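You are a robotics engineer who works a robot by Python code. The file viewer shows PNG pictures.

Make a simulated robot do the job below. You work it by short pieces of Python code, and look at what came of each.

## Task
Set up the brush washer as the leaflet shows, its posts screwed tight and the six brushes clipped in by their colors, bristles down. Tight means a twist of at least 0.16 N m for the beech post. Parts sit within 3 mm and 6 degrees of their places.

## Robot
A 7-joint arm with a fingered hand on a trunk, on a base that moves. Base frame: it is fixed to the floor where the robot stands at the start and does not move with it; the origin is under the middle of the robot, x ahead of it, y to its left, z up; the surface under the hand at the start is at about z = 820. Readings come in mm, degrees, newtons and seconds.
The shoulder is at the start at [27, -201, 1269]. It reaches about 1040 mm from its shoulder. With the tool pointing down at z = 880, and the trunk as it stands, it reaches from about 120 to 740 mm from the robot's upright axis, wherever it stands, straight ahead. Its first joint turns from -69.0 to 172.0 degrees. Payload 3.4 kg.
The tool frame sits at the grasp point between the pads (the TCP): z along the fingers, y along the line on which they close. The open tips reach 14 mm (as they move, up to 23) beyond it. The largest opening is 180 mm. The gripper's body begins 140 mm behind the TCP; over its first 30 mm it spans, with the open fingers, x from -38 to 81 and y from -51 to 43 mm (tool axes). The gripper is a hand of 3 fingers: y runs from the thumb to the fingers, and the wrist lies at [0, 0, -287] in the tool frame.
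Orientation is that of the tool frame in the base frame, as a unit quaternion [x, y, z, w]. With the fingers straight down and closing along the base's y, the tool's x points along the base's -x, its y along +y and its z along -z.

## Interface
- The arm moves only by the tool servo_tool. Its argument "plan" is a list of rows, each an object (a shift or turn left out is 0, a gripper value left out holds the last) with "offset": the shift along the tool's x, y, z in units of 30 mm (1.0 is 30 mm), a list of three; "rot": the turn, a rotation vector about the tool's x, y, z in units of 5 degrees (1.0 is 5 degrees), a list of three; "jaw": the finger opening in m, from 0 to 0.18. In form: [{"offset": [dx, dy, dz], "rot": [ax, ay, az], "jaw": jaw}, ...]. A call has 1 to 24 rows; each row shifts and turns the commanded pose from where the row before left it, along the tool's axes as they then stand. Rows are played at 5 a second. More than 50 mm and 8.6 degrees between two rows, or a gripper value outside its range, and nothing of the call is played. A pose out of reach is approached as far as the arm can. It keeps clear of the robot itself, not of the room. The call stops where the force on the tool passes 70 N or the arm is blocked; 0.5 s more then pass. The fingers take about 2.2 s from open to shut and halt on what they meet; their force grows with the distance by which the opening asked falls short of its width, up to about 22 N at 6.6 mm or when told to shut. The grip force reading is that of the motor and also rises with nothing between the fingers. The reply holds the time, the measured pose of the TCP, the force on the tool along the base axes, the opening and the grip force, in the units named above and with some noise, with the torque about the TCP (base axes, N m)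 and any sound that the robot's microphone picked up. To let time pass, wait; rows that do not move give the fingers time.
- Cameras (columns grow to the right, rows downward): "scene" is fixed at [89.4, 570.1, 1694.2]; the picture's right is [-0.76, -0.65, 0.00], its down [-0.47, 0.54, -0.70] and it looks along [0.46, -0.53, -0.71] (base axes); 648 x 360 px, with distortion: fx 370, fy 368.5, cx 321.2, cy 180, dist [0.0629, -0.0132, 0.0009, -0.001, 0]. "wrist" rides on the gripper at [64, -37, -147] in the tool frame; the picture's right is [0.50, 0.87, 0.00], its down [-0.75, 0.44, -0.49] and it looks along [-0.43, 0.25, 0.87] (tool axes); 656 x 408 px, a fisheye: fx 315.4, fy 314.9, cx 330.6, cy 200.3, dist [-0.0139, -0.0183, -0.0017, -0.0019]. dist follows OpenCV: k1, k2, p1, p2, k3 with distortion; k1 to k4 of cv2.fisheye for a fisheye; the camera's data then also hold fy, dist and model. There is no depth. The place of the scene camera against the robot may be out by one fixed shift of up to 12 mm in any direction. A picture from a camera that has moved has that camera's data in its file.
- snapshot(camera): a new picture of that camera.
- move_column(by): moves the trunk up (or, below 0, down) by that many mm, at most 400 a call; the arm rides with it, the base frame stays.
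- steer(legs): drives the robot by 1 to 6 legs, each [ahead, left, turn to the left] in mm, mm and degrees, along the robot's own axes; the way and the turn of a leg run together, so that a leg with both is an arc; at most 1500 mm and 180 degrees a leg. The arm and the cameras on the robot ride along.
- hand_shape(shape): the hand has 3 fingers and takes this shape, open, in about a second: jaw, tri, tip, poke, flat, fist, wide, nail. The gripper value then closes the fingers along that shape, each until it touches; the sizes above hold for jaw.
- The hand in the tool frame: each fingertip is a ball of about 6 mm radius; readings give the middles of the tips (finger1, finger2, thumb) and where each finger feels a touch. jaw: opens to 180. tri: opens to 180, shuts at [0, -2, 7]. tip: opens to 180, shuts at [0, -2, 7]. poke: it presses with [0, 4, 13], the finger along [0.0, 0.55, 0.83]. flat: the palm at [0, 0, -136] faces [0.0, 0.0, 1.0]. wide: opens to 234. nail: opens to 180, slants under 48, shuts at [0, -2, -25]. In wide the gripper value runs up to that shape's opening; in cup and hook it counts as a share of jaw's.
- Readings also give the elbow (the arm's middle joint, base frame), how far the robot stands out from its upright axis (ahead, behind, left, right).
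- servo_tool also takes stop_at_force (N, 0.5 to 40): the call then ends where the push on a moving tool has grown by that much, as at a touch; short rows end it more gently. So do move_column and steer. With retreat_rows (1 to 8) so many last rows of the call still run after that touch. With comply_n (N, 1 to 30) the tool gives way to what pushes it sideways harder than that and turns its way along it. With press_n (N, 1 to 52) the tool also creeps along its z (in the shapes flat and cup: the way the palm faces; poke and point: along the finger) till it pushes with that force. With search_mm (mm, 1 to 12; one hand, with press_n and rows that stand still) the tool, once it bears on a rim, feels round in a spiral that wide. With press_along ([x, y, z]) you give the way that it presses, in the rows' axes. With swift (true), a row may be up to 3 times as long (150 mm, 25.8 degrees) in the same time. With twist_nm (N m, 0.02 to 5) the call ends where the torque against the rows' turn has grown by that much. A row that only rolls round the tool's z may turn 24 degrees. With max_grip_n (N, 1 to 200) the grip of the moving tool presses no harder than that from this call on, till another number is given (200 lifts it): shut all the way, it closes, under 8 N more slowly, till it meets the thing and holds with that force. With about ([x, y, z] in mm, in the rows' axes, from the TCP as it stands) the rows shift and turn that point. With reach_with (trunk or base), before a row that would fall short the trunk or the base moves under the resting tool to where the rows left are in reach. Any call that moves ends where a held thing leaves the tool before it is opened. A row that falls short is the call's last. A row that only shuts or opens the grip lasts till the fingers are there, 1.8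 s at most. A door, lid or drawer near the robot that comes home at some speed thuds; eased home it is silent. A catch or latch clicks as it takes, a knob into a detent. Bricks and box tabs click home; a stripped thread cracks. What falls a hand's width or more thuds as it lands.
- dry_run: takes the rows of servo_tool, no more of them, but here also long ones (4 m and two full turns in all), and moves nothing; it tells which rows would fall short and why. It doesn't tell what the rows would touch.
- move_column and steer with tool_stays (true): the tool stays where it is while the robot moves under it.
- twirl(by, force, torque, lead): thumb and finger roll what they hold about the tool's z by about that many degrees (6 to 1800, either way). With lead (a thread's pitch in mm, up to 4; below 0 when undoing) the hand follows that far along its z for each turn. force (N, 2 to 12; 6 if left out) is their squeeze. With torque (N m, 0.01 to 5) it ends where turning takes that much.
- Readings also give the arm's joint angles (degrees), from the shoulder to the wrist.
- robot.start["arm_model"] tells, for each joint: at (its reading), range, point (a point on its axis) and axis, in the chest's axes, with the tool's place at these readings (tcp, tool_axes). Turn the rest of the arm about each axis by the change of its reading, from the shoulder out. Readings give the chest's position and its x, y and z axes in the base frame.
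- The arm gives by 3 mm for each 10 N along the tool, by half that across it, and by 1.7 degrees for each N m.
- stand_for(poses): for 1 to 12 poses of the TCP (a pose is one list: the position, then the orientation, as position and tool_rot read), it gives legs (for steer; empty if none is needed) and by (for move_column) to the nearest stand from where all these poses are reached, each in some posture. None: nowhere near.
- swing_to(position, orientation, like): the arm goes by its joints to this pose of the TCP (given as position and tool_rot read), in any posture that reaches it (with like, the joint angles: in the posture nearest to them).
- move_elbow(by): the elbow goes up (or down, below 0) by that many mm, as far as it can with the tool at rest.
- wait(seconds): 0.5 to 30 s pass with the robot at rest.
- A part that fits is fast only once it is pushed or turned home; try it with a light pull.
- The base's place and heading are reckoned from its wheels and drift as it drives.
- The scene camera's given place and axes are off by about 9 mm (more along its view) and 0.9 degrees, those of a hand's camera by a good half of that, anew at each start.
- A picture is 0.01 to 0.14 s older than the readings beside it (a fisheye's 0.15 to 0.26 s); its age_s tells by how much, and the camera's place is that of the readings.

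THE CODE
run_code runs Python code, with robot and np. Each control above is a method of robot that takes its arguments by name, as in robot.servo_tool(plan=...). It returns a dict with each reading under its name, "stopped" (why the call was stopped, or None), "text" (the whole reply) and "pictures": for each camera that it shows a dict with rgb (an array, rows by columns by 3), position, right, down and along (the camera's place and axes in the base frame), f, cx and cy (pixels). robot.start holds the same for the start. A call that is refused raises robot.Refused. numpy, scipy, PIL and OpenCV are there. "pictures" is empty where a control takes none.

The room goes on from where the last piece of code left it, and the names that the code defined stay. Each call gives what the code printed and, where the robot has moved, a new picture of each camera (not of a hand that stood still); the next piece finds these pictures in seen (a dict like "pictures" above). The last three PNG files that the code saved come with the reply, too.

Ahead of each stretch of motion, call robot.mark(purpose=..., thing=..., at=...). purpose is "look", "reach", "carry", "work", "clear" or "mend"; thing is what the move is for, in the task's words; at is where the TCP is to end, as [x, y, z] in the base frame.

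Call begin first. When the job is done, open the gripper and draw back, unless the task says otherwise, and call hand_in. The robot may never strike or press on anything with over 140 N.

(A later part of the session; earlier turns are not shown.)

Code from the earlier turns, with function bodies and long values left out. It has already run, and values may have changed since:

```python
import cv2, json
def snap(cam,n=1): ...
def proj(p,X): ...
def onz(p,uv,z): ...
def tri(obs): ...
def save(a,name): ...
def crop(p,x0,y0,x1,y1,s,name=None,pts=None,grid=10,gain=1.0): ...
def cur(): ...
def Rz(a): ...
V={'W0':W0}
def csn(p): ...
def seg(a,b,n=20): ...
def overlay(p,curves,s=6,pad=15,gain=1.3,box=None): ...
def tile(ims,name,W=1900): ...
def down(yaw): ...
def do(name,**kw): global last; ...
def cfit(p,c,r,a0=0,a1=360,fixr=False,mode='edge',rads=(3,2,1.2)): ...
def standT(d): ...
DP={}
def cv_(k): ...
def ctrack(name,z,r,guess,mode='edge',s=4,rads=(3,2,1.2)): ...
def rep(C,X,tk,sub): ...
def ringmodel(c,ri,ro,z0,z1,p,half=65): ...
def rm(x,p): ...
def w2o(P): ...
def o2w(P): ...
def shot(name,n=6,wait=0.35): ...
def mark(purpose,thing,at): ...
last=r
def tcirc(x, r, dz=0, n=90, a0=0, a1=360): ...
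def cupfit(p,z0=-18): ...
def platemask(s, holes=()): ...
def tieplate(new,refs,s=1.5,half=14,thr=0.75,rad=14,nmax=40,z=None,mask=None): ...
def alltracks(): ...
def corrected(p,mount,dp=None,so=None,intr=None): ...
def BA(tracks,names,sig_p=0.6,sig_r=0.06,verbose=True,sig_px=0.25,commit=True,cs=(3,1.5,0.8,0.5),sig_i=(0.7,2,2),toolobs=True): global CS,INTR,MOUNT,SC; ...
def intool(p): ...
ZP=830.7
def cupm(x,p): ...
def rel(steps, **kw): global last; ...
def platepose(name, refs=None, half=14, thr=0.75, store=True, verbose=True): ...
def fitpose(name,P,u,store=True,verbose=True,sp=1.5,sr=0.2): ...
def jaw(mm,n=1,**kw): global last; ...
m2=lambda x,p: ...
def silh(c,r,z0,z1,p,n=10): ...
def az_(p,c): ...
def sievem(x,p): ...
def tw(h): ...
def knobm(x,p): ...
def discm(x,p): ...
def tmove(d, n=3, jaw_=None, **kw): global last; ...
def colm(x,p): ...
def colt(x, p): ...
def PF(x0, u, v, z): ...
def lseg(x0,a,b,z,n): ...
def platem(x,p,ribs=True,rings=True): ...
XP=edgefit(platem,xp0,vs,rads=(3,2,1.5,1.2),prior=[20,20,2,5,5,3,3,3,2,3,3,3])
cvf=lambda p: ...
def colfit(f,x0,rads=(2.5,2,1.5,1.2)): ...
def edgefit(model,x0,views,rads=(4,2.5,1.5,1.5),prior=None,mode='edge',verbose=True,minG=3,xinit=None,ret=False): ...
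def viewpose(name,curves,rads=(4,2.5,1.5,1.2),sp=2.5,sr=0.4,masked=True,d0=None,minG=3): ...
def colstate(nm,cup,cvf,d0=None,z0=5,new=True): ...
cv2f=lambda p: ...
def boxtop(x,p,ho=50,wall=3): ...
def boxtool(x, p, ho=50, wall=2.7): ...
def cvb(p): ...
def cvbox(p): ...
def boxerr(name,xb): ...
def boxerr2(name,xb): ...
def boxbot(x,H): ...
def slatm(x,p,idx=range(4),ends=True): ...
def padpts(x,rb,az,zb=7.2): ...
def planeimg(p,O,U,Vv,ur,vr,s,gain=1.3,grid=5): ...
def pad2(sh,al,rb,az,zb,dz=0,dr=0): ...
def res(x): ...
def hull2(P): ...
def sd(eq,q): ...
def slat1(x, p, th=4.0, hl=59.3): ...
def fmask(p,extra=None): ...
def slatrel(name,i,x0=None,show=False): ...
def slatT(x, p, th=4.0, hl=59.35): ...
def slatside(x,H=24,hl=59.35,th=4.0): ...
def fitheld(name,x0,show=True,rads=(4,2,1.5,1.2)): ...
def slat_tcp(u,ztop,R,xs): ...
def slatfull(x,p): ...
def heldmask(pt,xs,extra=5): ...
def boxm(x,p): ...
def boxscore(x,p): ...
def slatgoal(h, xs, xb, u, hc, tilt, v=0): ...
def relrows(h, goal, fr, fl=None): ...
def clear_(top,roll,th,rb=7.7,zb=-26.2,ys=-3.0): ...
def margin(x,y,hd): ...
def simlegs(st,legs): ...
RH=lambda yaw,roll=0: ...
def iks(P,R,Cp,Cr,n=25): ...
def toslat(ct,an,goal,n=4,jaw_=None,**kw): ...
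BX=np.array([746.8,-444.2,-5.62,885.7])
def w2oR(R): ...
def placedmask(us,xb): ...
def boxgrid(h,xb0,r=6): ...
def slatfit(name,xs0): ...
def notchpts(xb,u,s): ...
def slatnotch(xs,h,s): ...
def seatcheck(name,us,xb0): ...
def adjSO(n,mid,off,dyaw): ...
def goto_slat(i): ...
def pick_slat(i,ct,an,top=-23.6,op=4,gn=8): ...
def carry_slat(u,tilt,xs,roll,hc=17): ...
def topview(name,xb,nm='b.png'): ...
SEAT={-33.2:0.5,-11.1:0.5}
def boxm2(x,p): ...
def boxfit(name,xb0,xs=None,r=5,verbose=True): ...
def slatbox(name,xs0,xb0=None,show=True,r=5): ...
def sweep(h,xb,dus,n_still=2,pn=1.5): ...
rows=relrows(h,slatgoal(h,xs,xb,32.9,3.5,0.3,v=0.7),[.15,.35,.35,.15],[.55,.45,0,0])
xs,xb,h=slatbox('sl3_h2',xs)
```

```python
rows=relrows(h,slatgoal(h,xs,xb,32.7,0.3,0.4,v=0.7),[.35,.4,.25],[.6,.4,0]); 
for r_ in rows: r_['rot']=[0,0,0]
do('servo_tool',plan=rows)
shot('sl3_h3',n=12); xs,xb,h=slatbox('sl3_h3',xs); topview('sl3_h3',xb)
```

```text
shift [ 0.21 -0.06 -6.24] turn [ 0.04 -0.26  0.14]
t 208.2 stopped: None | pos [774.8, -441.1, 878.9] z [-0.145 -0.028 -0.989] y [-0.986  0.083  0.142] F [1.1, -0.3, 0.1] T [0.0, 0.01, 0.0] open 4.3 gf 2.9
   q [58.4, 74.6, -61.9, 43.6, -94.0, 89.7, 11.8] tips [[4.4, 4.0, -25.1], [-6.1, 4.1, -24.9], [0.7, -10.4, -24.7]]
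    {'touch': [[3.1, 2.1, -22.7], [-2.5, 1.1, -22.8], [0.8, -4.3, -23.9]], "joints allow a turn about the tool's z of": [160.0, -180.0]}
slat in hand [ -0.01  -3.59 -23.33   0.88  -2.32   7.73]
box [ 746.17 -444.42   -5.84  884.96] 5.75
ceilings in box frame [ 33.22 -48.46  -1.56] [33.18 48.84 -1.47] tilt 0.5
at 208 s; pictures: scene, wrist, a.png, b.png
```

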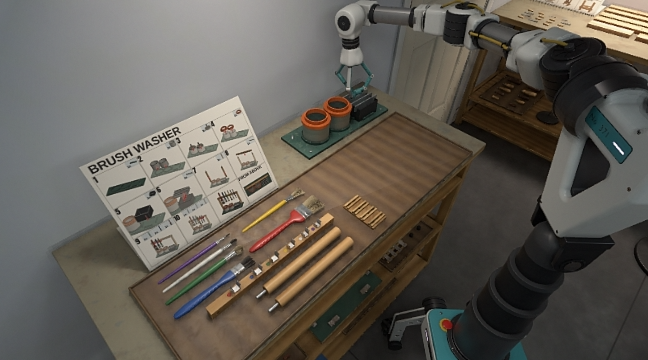

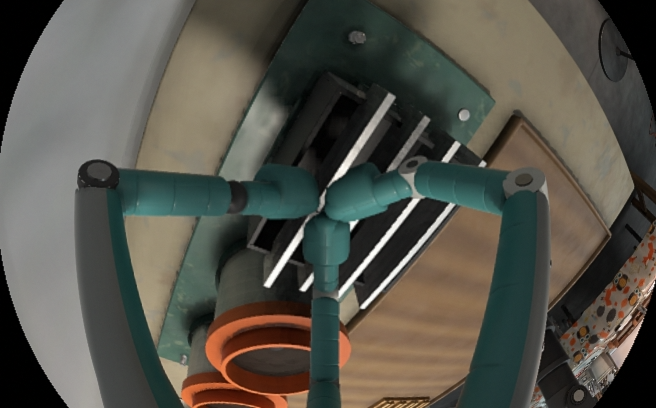

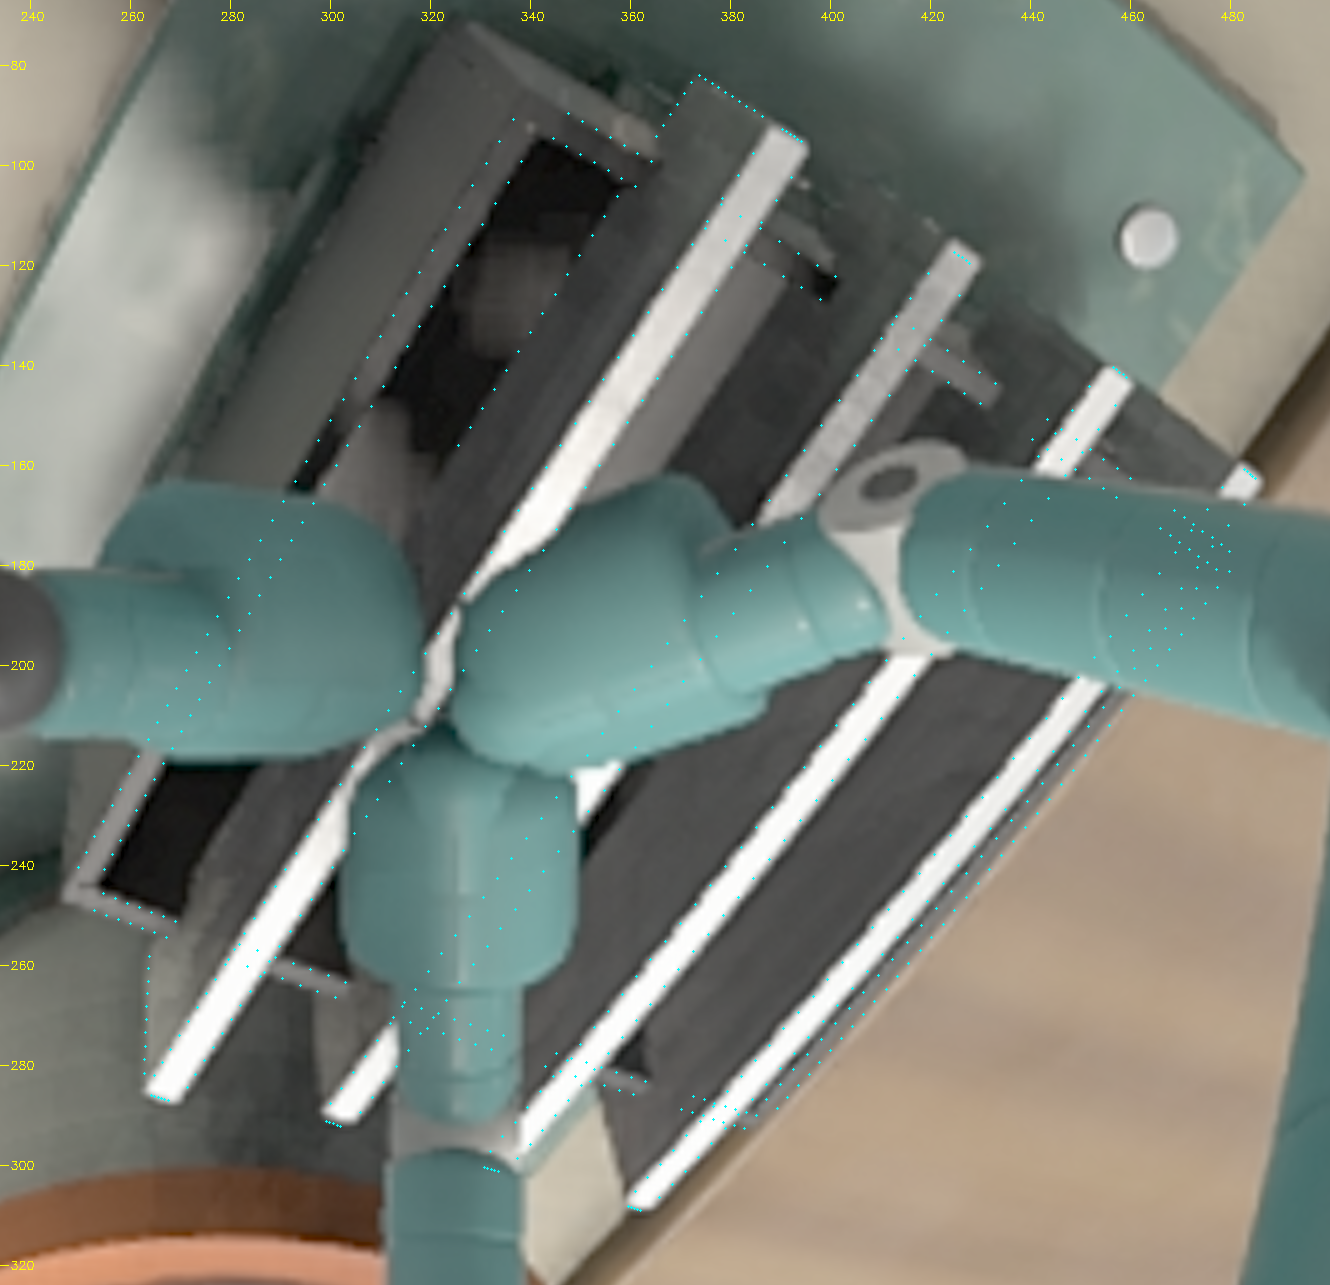

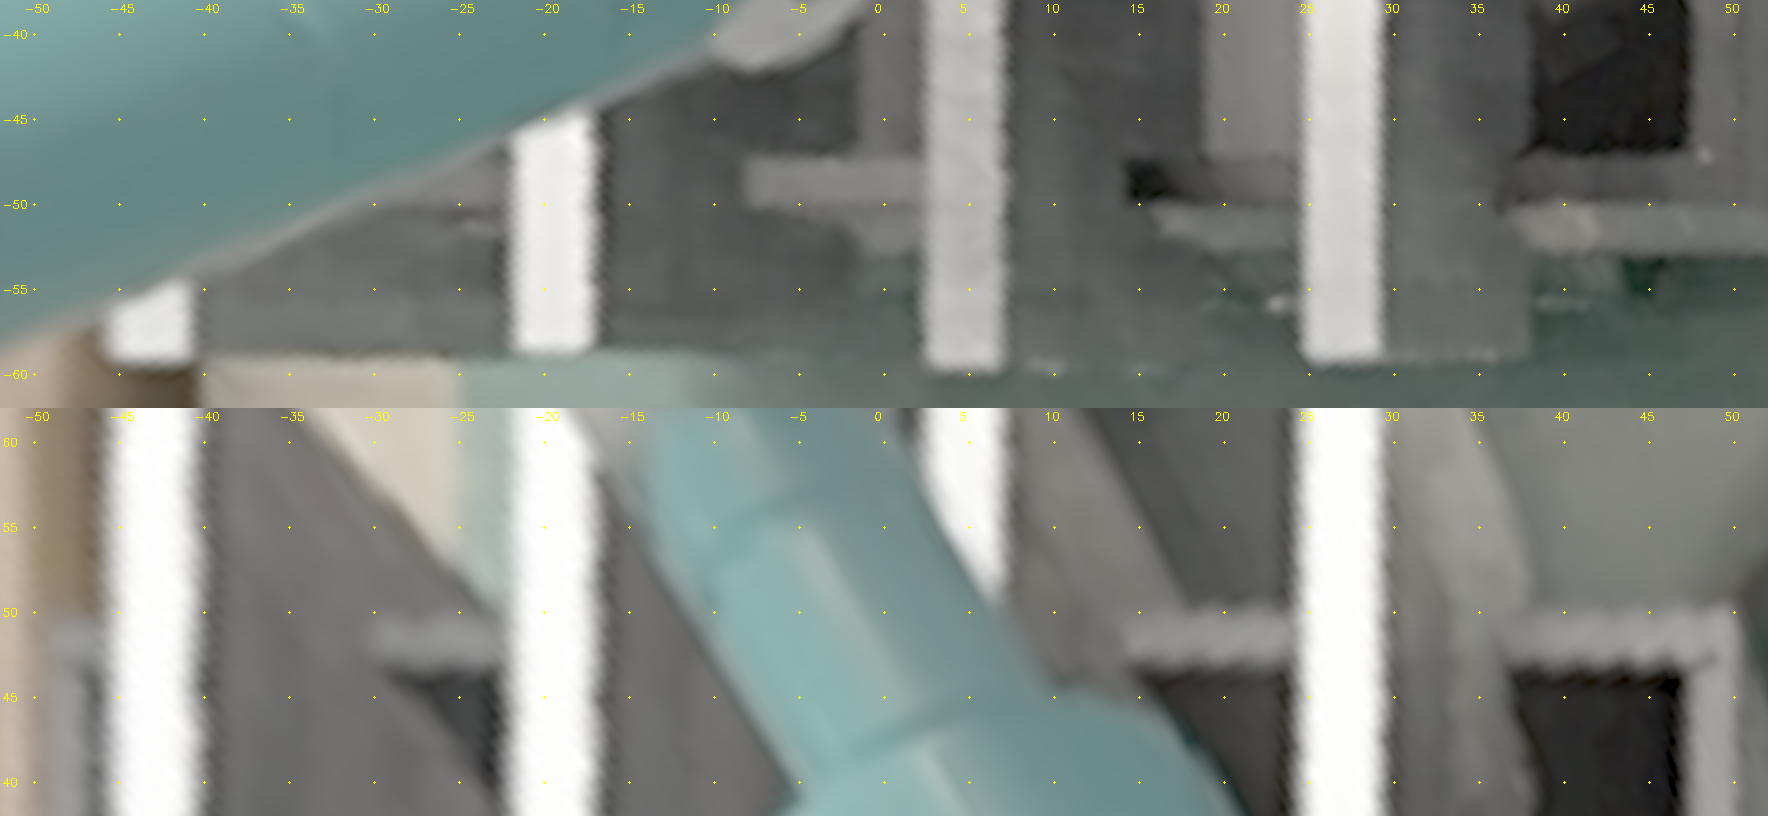

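```python
sweep(h,xb,[-0.2,-0.2,-0.15],2,1.5)
shot('sl3_s',n=12); xs,xb,h=slatbox('sl3_s',xs); topview('sl3_s',xb)
```

```text
t 209.4 stopped: None | pos [773.8, -440.9, 875.0] z [-0.145 -0.028 -0.989] y [-0.986  0.083  0.142] F [-0.3, 0.1, -0.9] T [-0.01, 0.01, -0.04] open 4.3 gf 2.4
   q [58.1, 74.6, -61.9, 43.7, -93.8, 89.4, 11.8] tips [[4.4, 4.0, -25.1], [-6.1, 4.1, -24.9], [0.7, -10.4, -24.7]]
    {'mean force': [-0.2, -0.1, -0.56], 'touch': [[3.4, 2.2, -23.4], [-3.2, 2.0, -22.7], [1.2, -4.6, -24.6]], "joints allow a turn about the tool's z of": [160.0, -180.0]}
slat in hand [ -0.09  -3.62 -23.43   0.59  -2.27   8.22]
box [ 745.3  -444.38   -5.7   885.04] 5.86
ceilings in box frame [ 33.24 -49.19  -3.44] [32.66 48.11 -3.35] tilt -0.0
at 209 s; pictures: scene, wrist, a.png, b.png
```

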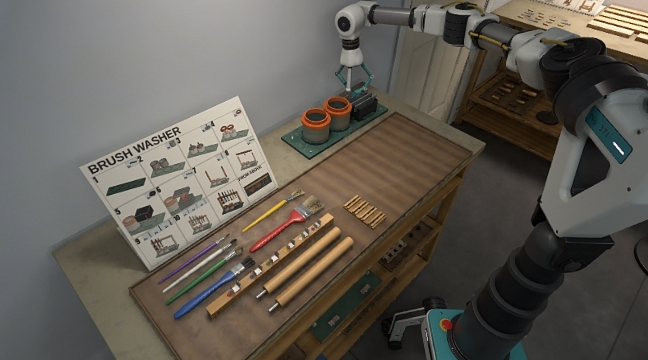

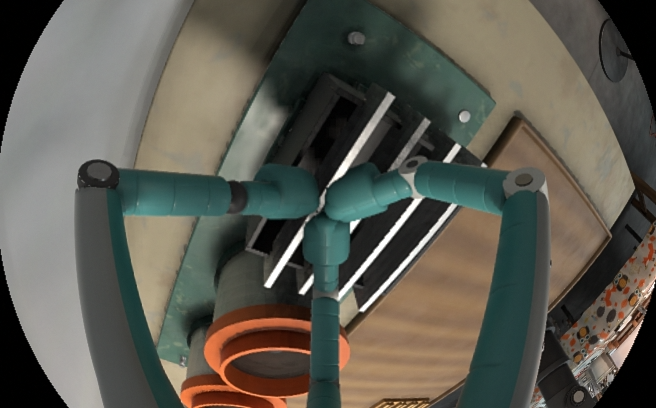

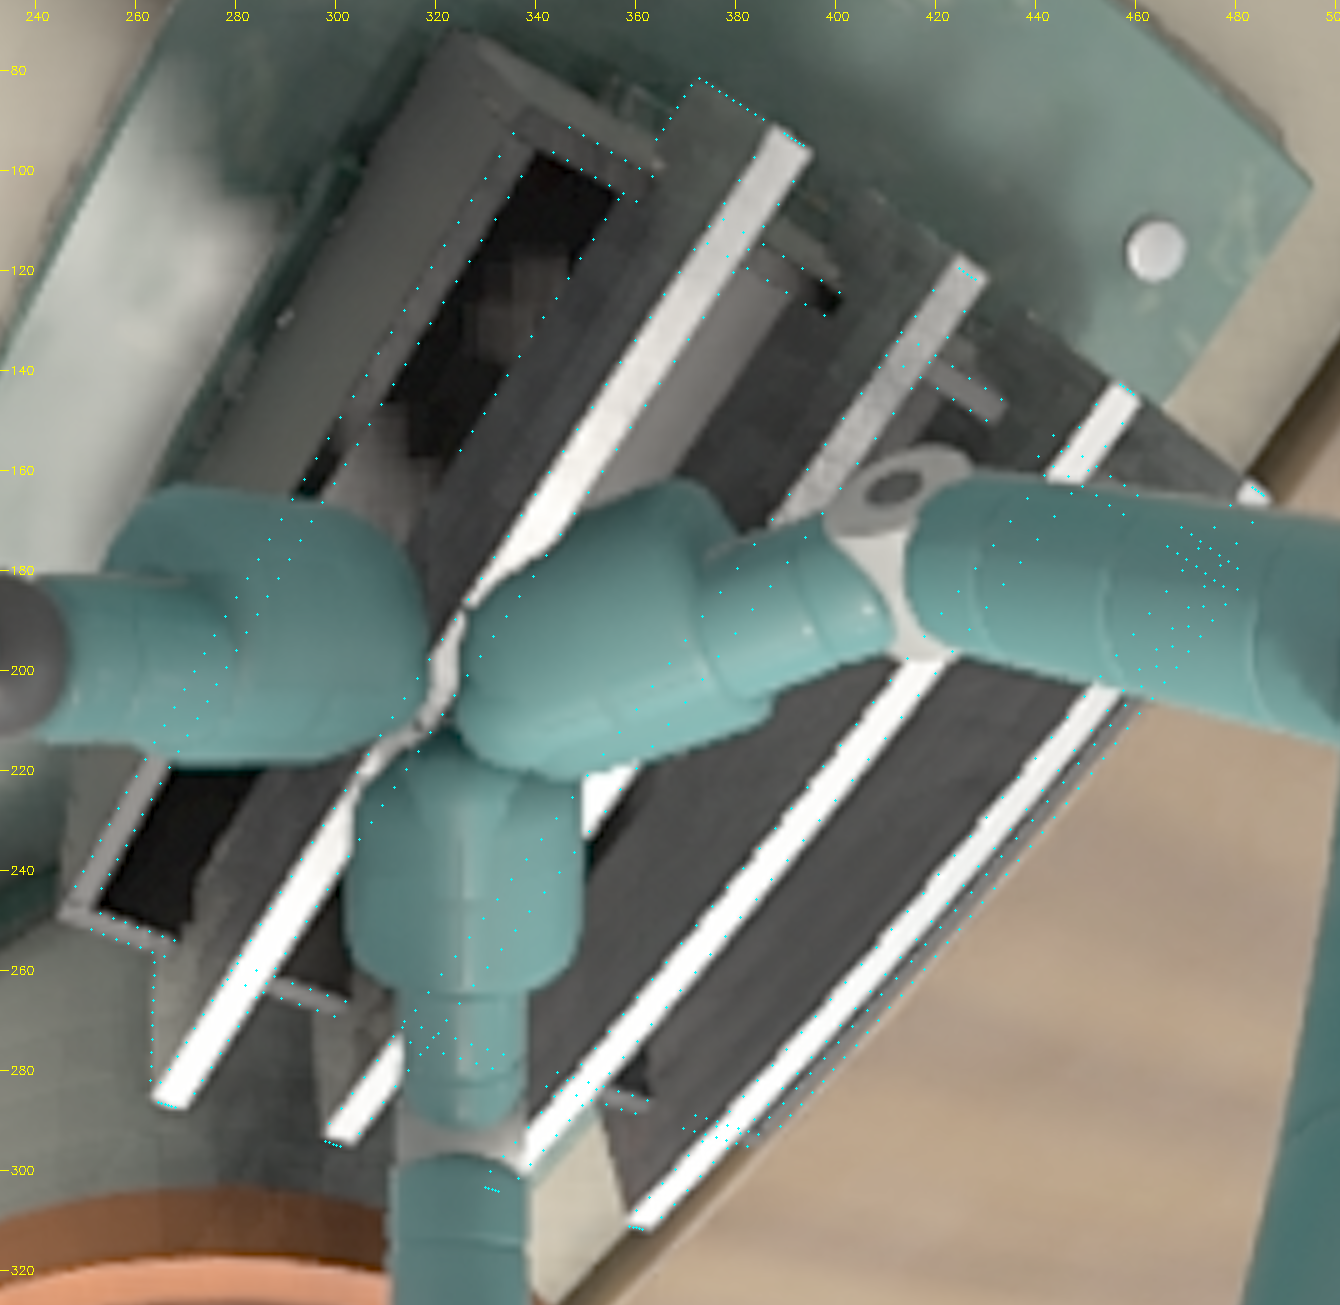

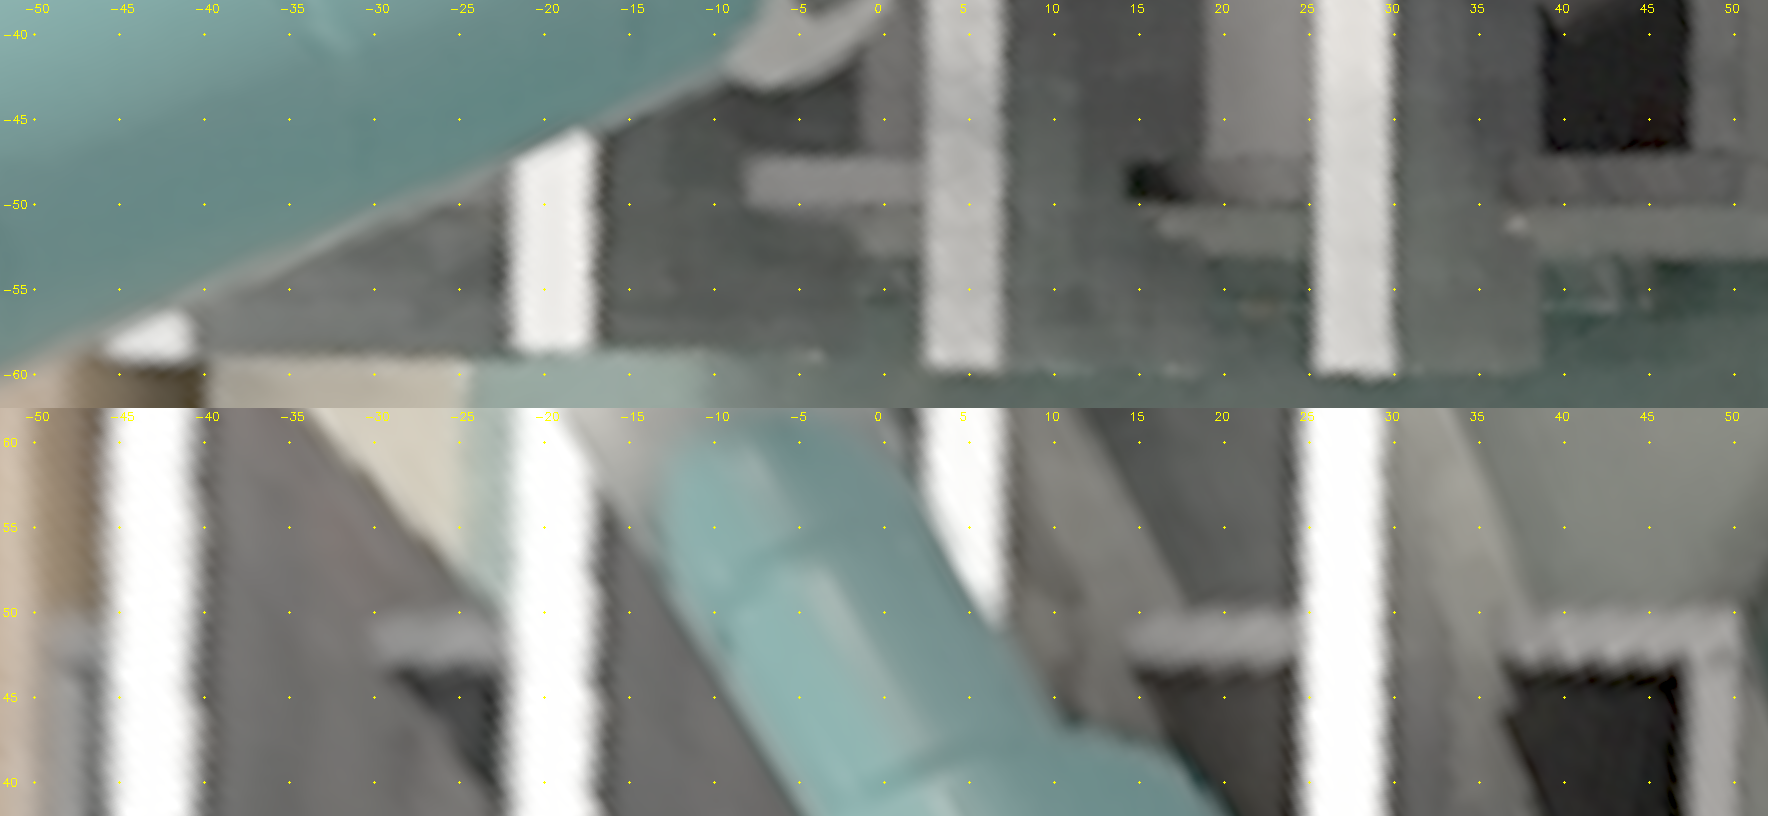

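```python
mark('clear','slat',cur()[0]+[0,0,35])
rel([(0,0,0,11),(0,0,5),(0,0,15),(0,0,15)])
shot('sl3_r',n=12); SEAT[10.9]=-0.2; SEAT[33.1]=0
xb,h=boxfit('sl3_r',BX+[-1,-1,0,0]); save(overlay(h,boxm2(xb,h),s=5,gain=1.6),'a.png')
for u,v in SEAT.items():
    c=PF(xb[:3],u,v,0); x=edgefit(slat1,[c[0],c[1],xb[2],xb[3]+10.8],[h],rads=(2,1.5,1.2),prior=[2,2,1,3],minG=15,verbose=False)
    print(u,(Rz(xb[2]).T@np.array([x[0]-xb[0],x[1]-xb[1],x[3]-xb[3]])).round(2),round(x[2]-xb[2],2))
```

```text
t 211.2 stopped: None | pos [775.4, -442.0, 909.4] z [-0.144 -0.027 -0.989] y [-0.987  0.083  0.141] F [-0.3, -0.1, -0.1] T [-0.03, 0.0, -0.01] open 10.7 gf 0.0
   q [61.7, 75.9, -61.2, 45.3, -95.7, 93.3, 12.3] tips [[9.9, 5.5, -24.7], [-9.9, 6.5, -25.4], [0.5, -11.7, -25.4]]
    {"joints allow a turn about the tool's z of": [160.0, -180.0]}
box [ 747.32 -444.55   -5.86  887.5 ] 5.48
-33.2 [-33.97   0.47   9.9 ] 0.09
-11.1 [-11.27   0.8   11.2 ] 0.27
10.9 [10.43 -0.12  9.97] 0.16
33.1 [33.27  0.36 10.03] 0.27
at 211 s; pictures: scene, wrist, a.png
```

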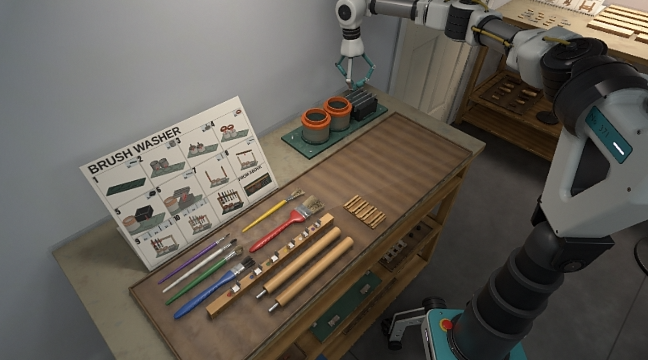

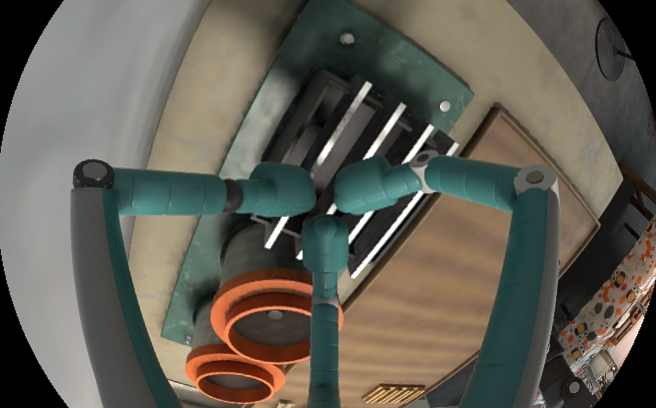

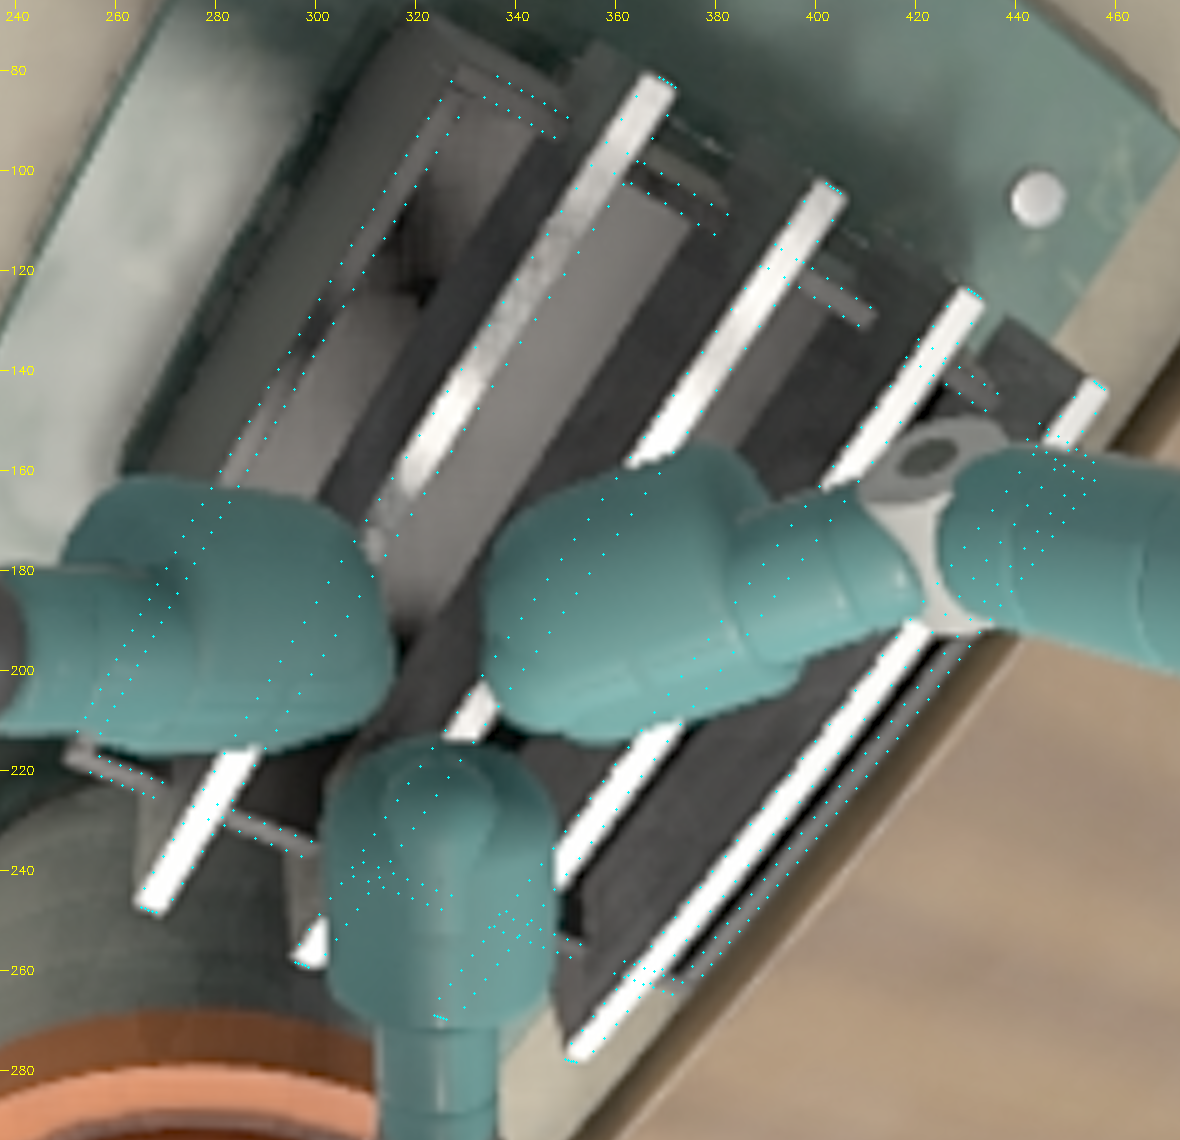

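```python
def nearviews(P,keys=None,maxd=400):
    out=[]
    for k in (keys or V.keys()):
        p=cv_(k); d=np.linalg.norm(p['position']-P); uv=proj(p,P)[0]
        if d<maxd and 8<uv[0]<648 and 8<uv[1]<400 and ('mask' not in p or p['mask'][int(uv[1]),int(uv[0])]>0.5): out.append((round(d),k,uv.round(0),p['position'].round(0)))
    return sorted(out,key=lambda a:a[0])
ims=[]
for P in ([778,-520,840],[817,-157,840]):
    o=nearviews(np.array(P,float)); 
    for a in o: print(a)
    print()
```

```text
(178, 'sl2_s', array([332.,  28.]), array([ 809., -512., 1015.]))
(182, 'sl2_h4', array([329.,  28.]), array([ 808., -512., 1019.]))
(186, 'sl2_h3', array([327.,  29.]), array([ 808., -515., 1024.]))
(186, 'sl3_s', array([361.,  50.]), array([ 822., -513., 1021.]))
(188, 'sl3_h3', array([362.,  50.]), array([ 823., -512., 1022.]))
(189, 'sl2_h2', array([328.,  24.]), array([ 813., -510., 1025.]))
(195, 'sl3_h2', array([358.,  48.]), array([ 822., -512., 1030.]))
(196, 'sl2_h', array([317.,  26.]), array([ 810., -519., 1033.]))
(198, 'sl1_h', array([300.,  13.]), array([ 794., -513., 1037.]))
(203, 'sl2_r', array([327.,  28.]), array([ 810., -512., 1041.]))
(205, 'sl3_h', array([362.,  46.]), array([ 820., -518., 1041.]))
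(212, 'box_r', array([196., 153.]), array([ 681., -469., 1022.]))
(220, 'sl3_r', array([352.,  49.]), array([ 825., -514., 1055.]))

(312, 'sieveA_h', array([244., 122.]), array([ 830., -269., 1131.]))
(391, 'box_a', array([159., 300.]), array([ 500.,  -89., 1059.]))
(395, 'sl2_s', array([168., 359.]), array([ 809., -512., 1015.]))
(396, 'sl1_s4', array([153., 348.]), array([ 793., -514., 1010.]))
(397, 'sl1_s', array([153., 350.]), array([ 793., -515., 1009.]))
(397, 'sl1_s2', array([153., 350.]), array([ 792., -515., 1009.]))
(397, 'sl1_s3', array([153., 350.]), array([ 792., -515., 1009.]))
(397, 'sl1_r', array([153., 351.]), array([ 793., -516., 1007.]))
(397, 'sl1_m', array([156., 352.]), array([ 791., -515., 1009.]))
(397, 'sl2_h4', array([168., 356.]), array([ 808., -512., 1019.]))
(398, 'sl1_h3', array([153., 346.]), array([ 793., -514., 1014.]))
(399, 'sl2_h2', array([165., 349.]), array([ 813., -510., 1025.]))
(399, 'sl3_h3', array([185., 364.]), array([ 823., -512., 1022.]))
(399, 'sl3_s', array([184., 364.]), array([ 822., -513., 1021.]))
at 211 s; pictures: none, as the robot has not moved
```

```python
def zoomat(k,P,r=22,s=9,gain=1.3,pts=None):
    p=cv_(k); uv=proj(p,P)[0]; o=crop(p,int(uv[0]-r),int(uv[1]-r),int(uv[0]+r),int(uv[1]+r),s,gain=gain,pts=None if pts is None else proj(p,pts)); cv2.putText(o,k,(30,o.shape[0]-8),0,0.6,(255,255,0),1); return o
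ims=[zoomat(k,[781,-520,838]) for k in ['sl3_r','sl3_s','sl2_s','box_r','pre2','W3','W4','sl2_r']]
ims+=[zoomat(k,[817,-157,838]) for k in ['sieveA_h','sieveA_s','box_a','box_g','cupA_h','cupA_s','colA_h','colA_s']]
tile(ims,'a.png',W=1600)
```

```text
at 211 s; pictures: a.png
```

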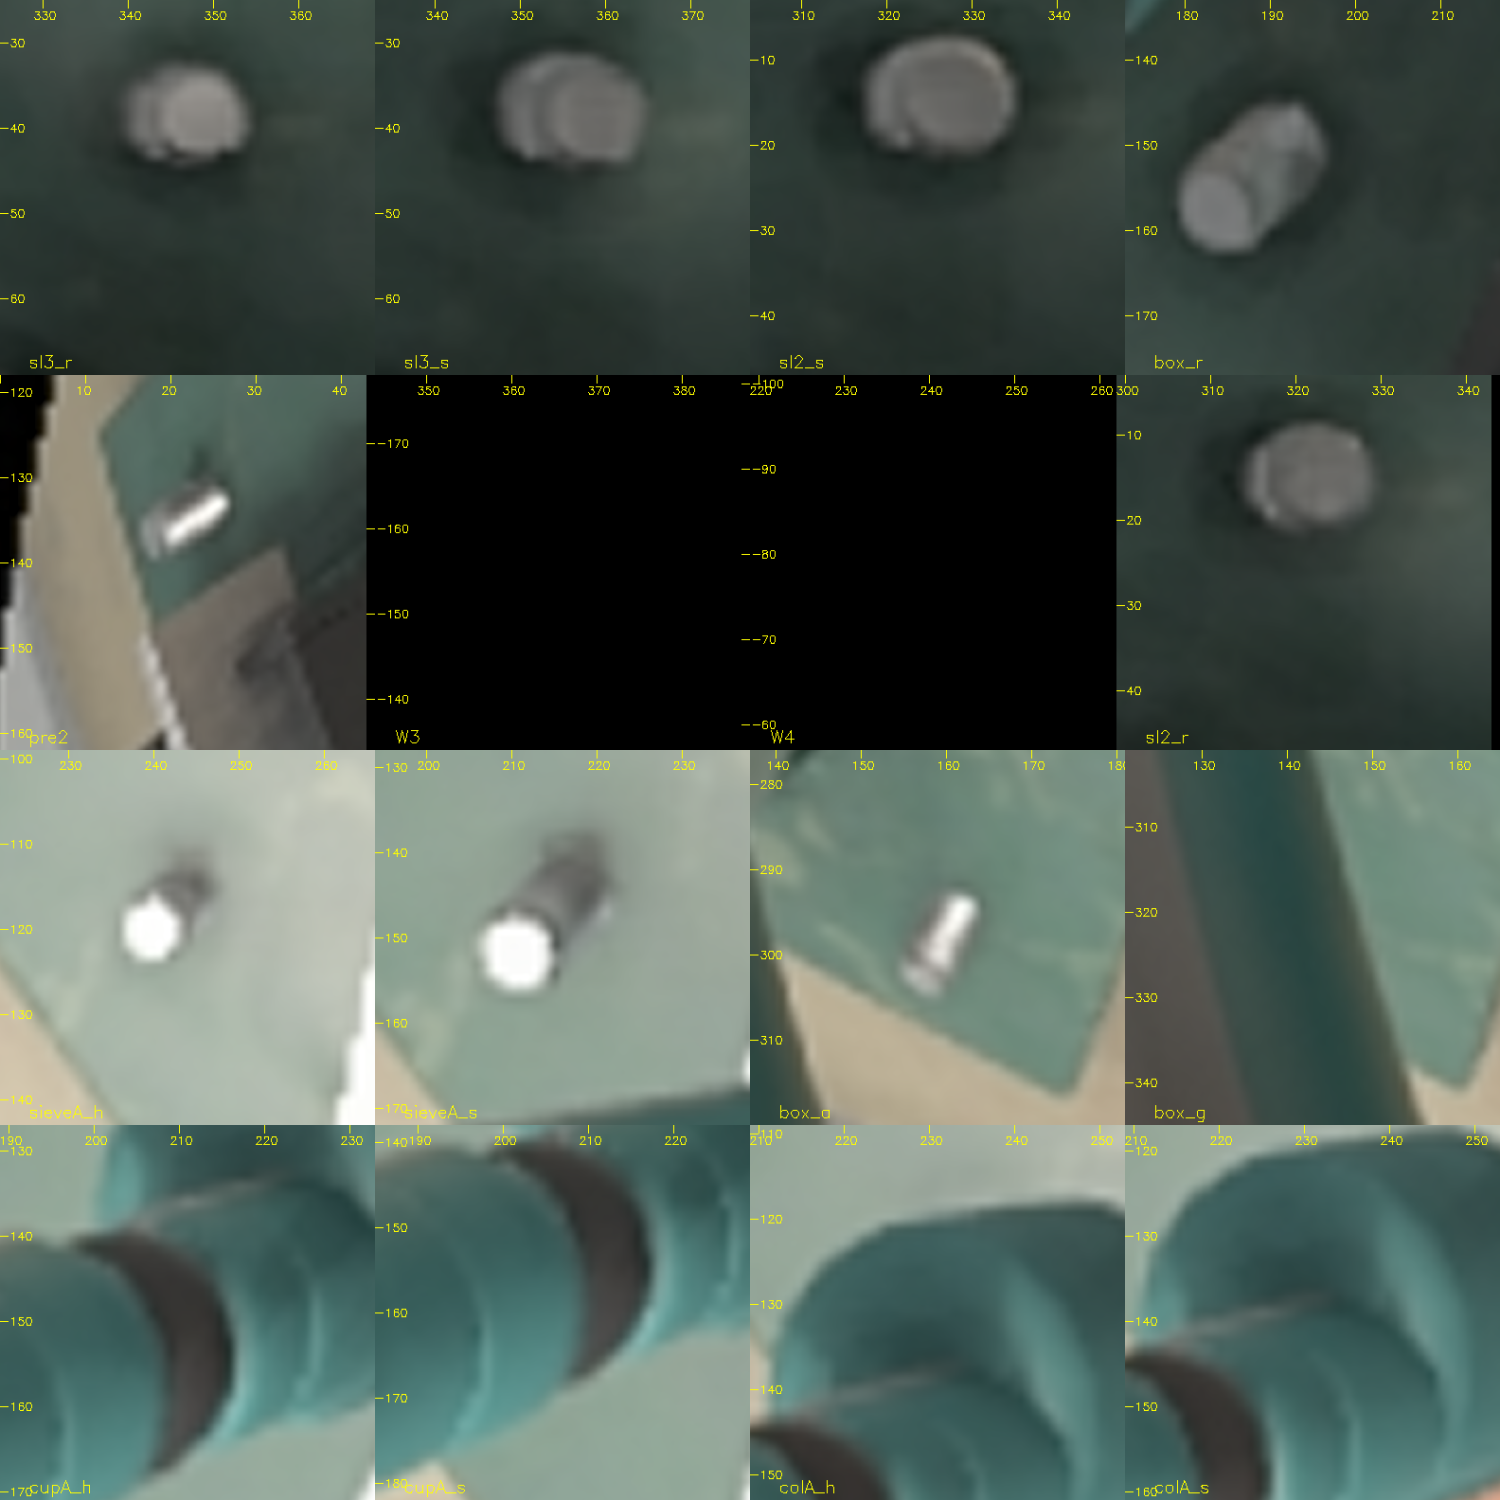

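```python
def shifted(k,d):
    p=dict(cv_(k)); p['position']=p['position']+d; return p
offs={}
for k in ('sl3_r','sl3_s','sl2_s'):
    sv=dict(SEAT)
    if k=='sl2_s': [SEAT.pop(u) for u in (10.9,33.1)]
    if k=='sl3_s': SEAT.pop(33.1)
    xb,_=boxfit(k,BX+[-1,-1,0,0],verbose=False); SEAT.clear(); SEAT.update(sv); offs[k]=np.array([BX[0]-xb[0],BX[1]-xb[1],BX[3]-xb[3]])
xb=edgefit(boxtop,[746.8,-444.2,-5.62,886],[cv_('box_r')],rads=(3,2,1.2),prior=[3,3,1,3]); offs['box_r']=np.array([BX[0]-xb[0],BX[1]-xb[1],BX[3]-xb[3]])
print(offs)
X,r_=tri([(shifted('sl3_r',offs['sl3_r']),(348.5,38.2)),(shifted('sl3_s',offs['sl3_s']),(359.3,38.5)),(shifted('sl2_s',offs['sl2_s']),(328.5,15)),(shifted('box_r',offs['box_r']),(183.3,157.8))]); print('right tip',X.round(1),r_)
print('right base',onz(shifted('box_r',offs['box_r']),(192,150.3),ZP).round(1))
STR=X
for k in ('sieveA_h','sieveA_s','box_a'): print(k,DP.get(k))
X,r_=tri([(cv_('sieveA_h'),(239.7,120)),(cv_('sieveA_s'),(210.8,152)),(cv_('box_a'),(157,302.5))]); print('left tip',X.round(1),r_)
for k,a,b in (('sieveA_h',(239.7,120),(243.5,115)),('sieveA_s',(210.8,152),(217.5,143)),('box_a',(157,302.5),(161.5,294.5))): print(onz(cv_(k),a,STR[2]).round(1),onz(cv_(k),b,ZP).round(1))
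toP=lambda P:(Rz(XP[2]).T@(np.array(P)-[XP[0],XP[1],0])).round(1)
print(toP(STR),toP(X))
ims=[]
for k in ('W1','W2','sl1_a','sl2_b','sl0_a','box_g'):
    p=cv_(k); uv=proj(p,[[x,y,838] for x in (370,470) for y in (40,360)]); a=np.maximum(uv.min(0)-8,0); b=np.minimum(uv.max(0)+8,[656,408]); print(k,a,b)
    if (b-a).min()>20: ims.append(crop(p,int(a[0]),int(a[1]),int(b[0]),int(b[1]),min(6,650/(b-a).max()),gain=1.1))
tile(ims,'a.png')
```

```text
[ 746.04 -443.98   -5.51  885.39] n 148 med 0.26
{'sl3_r': array([-0.52472729,  0.35454363, -1.79572915]), 'sl3_s': array([1.52568982, 0.2288584 , 0.67444981]), 'sl2_s': array([0.26159582, 0.89573129, 0.71387132]), 'box_r': array([ 0.75633945, -0.22434826,  0.30756424])}
right tip [ 784.  -525.4  844.6] [array([ 0.5, -0.2]), array([ 0.6, -0. ]), array([ 0.3, -1.2]), array([1.3, 0.9])]
right base [[ 783.4 -526.1  830.7]]
sieveA_h [-0.66990427  0.05627969  0.24356088 -0.01911526  0.03542657 -0.05898249]
sieveA_s None
box_a None
left tip [ 820.  -157.   843.8] [array([1. , 0.9]), array([ 0.2, -1.6]), array([0.5, 0.9])]
[[ 821.3 -157.1  844.6]] [[ 822.4 -158.3  830.7]]
[[ 819.2 -156.5  844.6]] [[ 820.4 -158.1  830.7]]
[[ 817.6 -157.6  844.6]] [[ 817.4 -157.1  830.7]]
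[  42.  -184.2  844.6] [ 41.6 185.9 843.8]
W1 [312.66574052   0.        ] [572.9489492  157.66374476]
W2 [257.4131684   0.       ] [633.79135258   7.583821  ]
sl1_a [192.40898607 227.58311114] [361.97762193 407.49996524]
sl2_b [164.47037944 234.62078003] [329.60839025 408.        ]
sl0_a [209.0816814  244.14277266] [394.03500142 408.        ]
box_g [519.01925175   0.        ] [656.         254.58174836]
at 211 s; pictures: a.png
```

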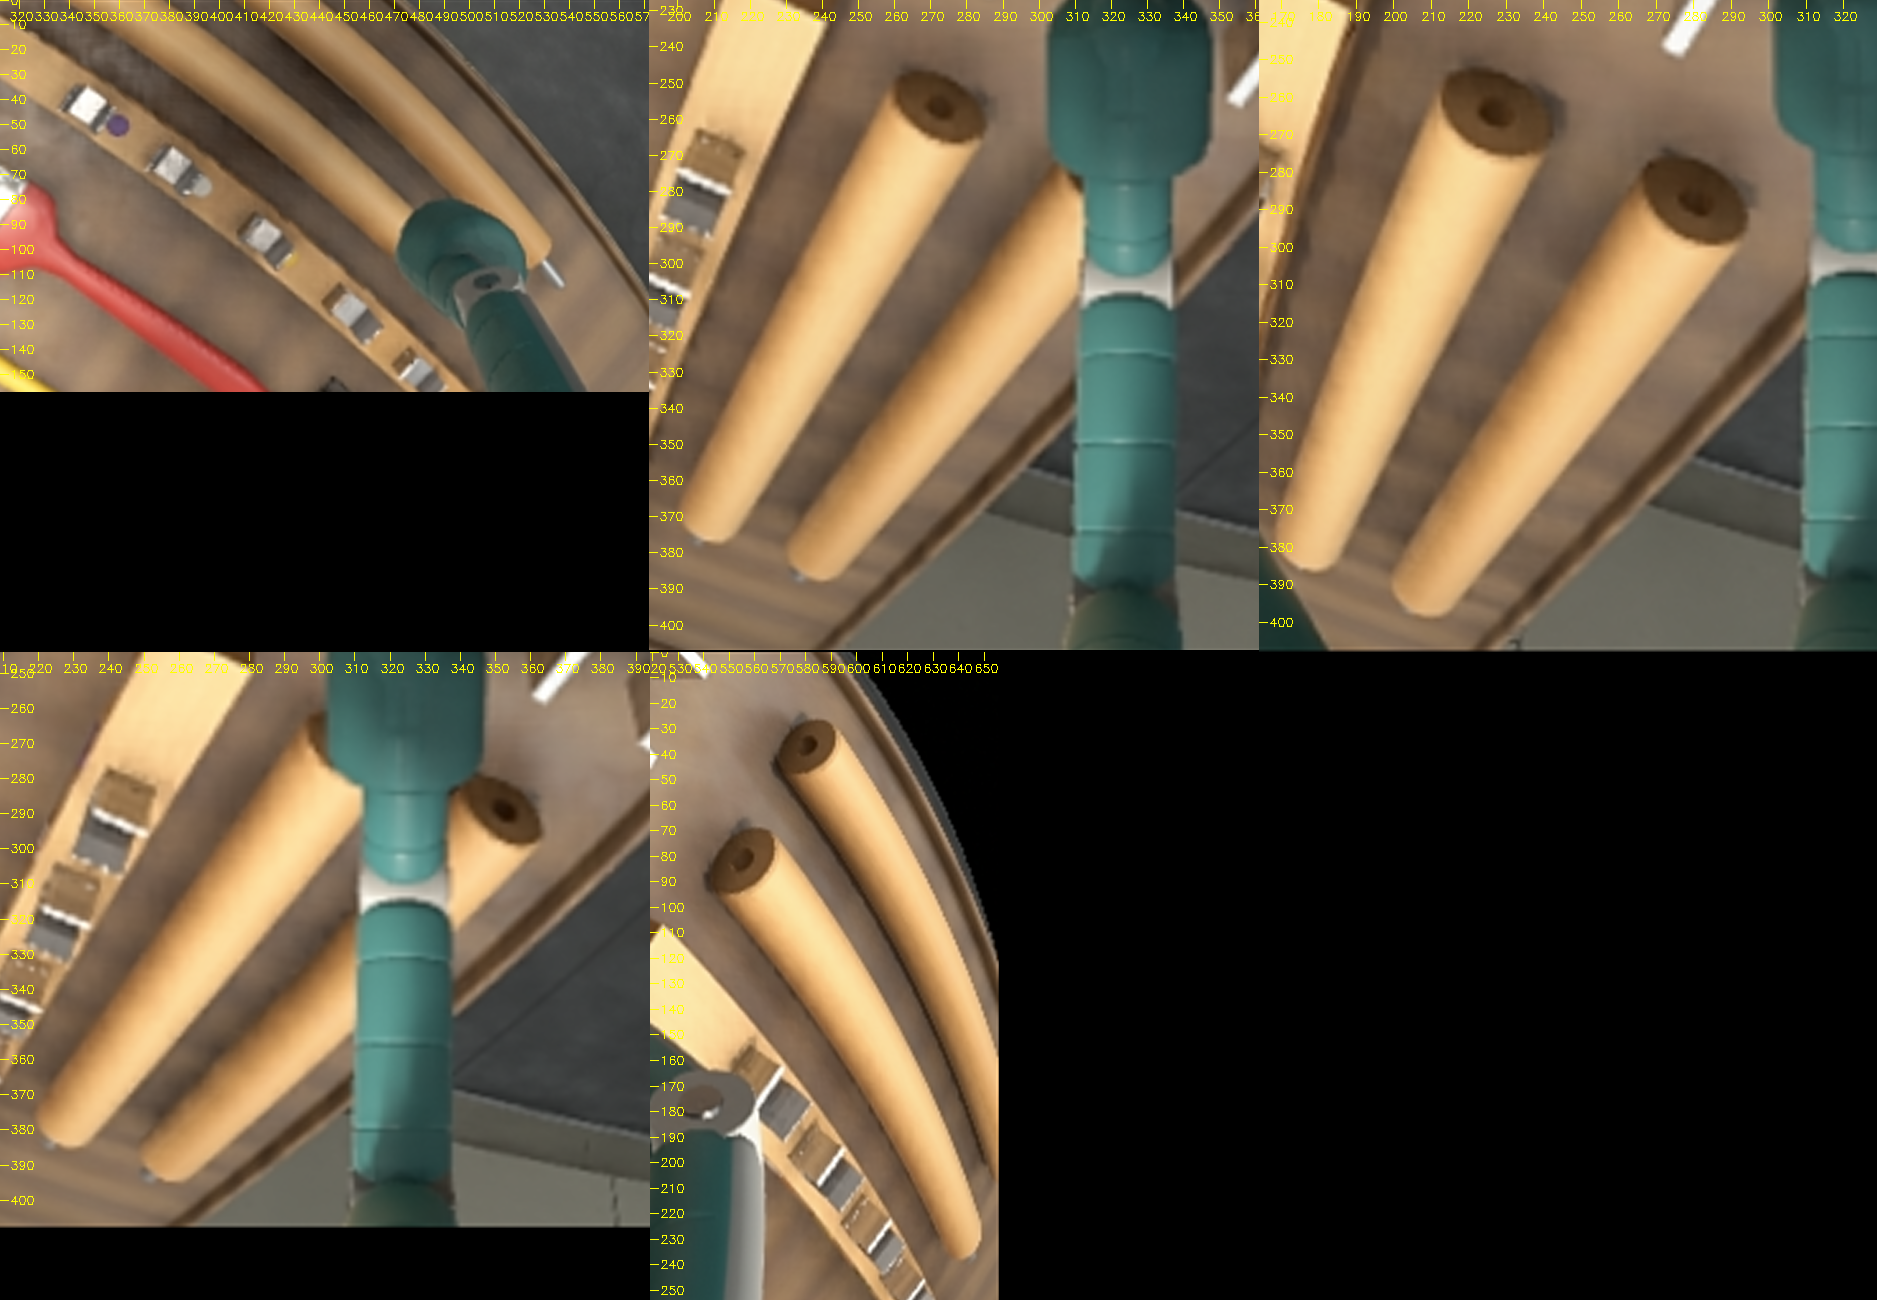

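```python
STUD=[np.array([820.4,-157.6,844.4]),np.array([783.7,-525.6,844.4])]
def cylsil(a,b,r,p,n=30,m=4):
    a=np.array(a,float); b=np.array(b,float); d=(b-a)/np.linalg.norm(b-a); w=p['position']-a; w=w-d*(w@d); D=np.linalg.norm(w); w/=D; s=np.cross(d,w); c=r/D
    return [seg(a+d*m+r*(c*w+sg*np.sqrt(1-c*c)*s),b-d*m+r*(c*w+sg*np.sqrt(1-c*c)*s),n) for sg in (1,-1)]
def ring(c,d,r,p=None,half=0,n=40):
    d=np.array(d,float)/np.linalg.norm(d); w=(p['position']-c) if p is not None else np.array([0.3,0.2,1.]); w=w-d*(w@d); w/=np.linalg.norm(w); s=np.cross(d,w)
    a=np.radians(np.linspace(0,360,n,endpoint=False) if half==0 else np.linspace(-70,70,n//2)+(0 if half>0 else 180))
    return np.array(c)+r*(np.cos(a)[:,None]*w+np.sin(a)[:,None]*s)
def postm(x,p):
    a=np.array(x[:3]); d=np.array([-np.sin(np.radians(x[3])),np.cos(np.radians(x[3])),0]); L,r=x[4:6]; b=a+d*L
    out=cylsil(a,b,r,p)
    for c,sg in ((a,-1),(b,1)):
        vis=sg*((p['position']-c)@d)>0
        out.append(ring(c,d,r,p,0 if vis else 1))
    return out
POST=[]
vs=[cv_(k) for k in ('sl1_a','sl2_b','sl3_b','sl3_g','box_g','box_a','W1')]
for uv in ((230,264),(280,287)):
    a=onz(cv_('sl2_b'),uv,837)[0]; print(a.round(1))
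    x=edgefit(postm,[a[0],a[1],837,-4.8,260,13],vs,rads=(6,4,2.5,1.5),prior=[5,5,3,2,15,2],minG=8); POST.append(x)
sc=csn(snap('scene',8))
tile([overlay(p,postm(POST[0],p)+postm(POST[1],p),s=3.5,gain=1.1) for p in (vs[1],vs[3],vs[4],sc)]+[crop(vs[6],470,60,560,140,8,pts=proj(vs[6],np.vstack(postm(POST[1],vs[6]))))],'a.png')
```

```text
[443.   49.7 837. ]
[443.27  50.47 839.38  -4.53 251.55  12.63] n 541 med 0.37
[399.8  54.1 837. ]
[398.34  53.84 840.13  -4.52 250.76  12.53] n 502 med 0.28
at 211 s; pictures: a.png
```

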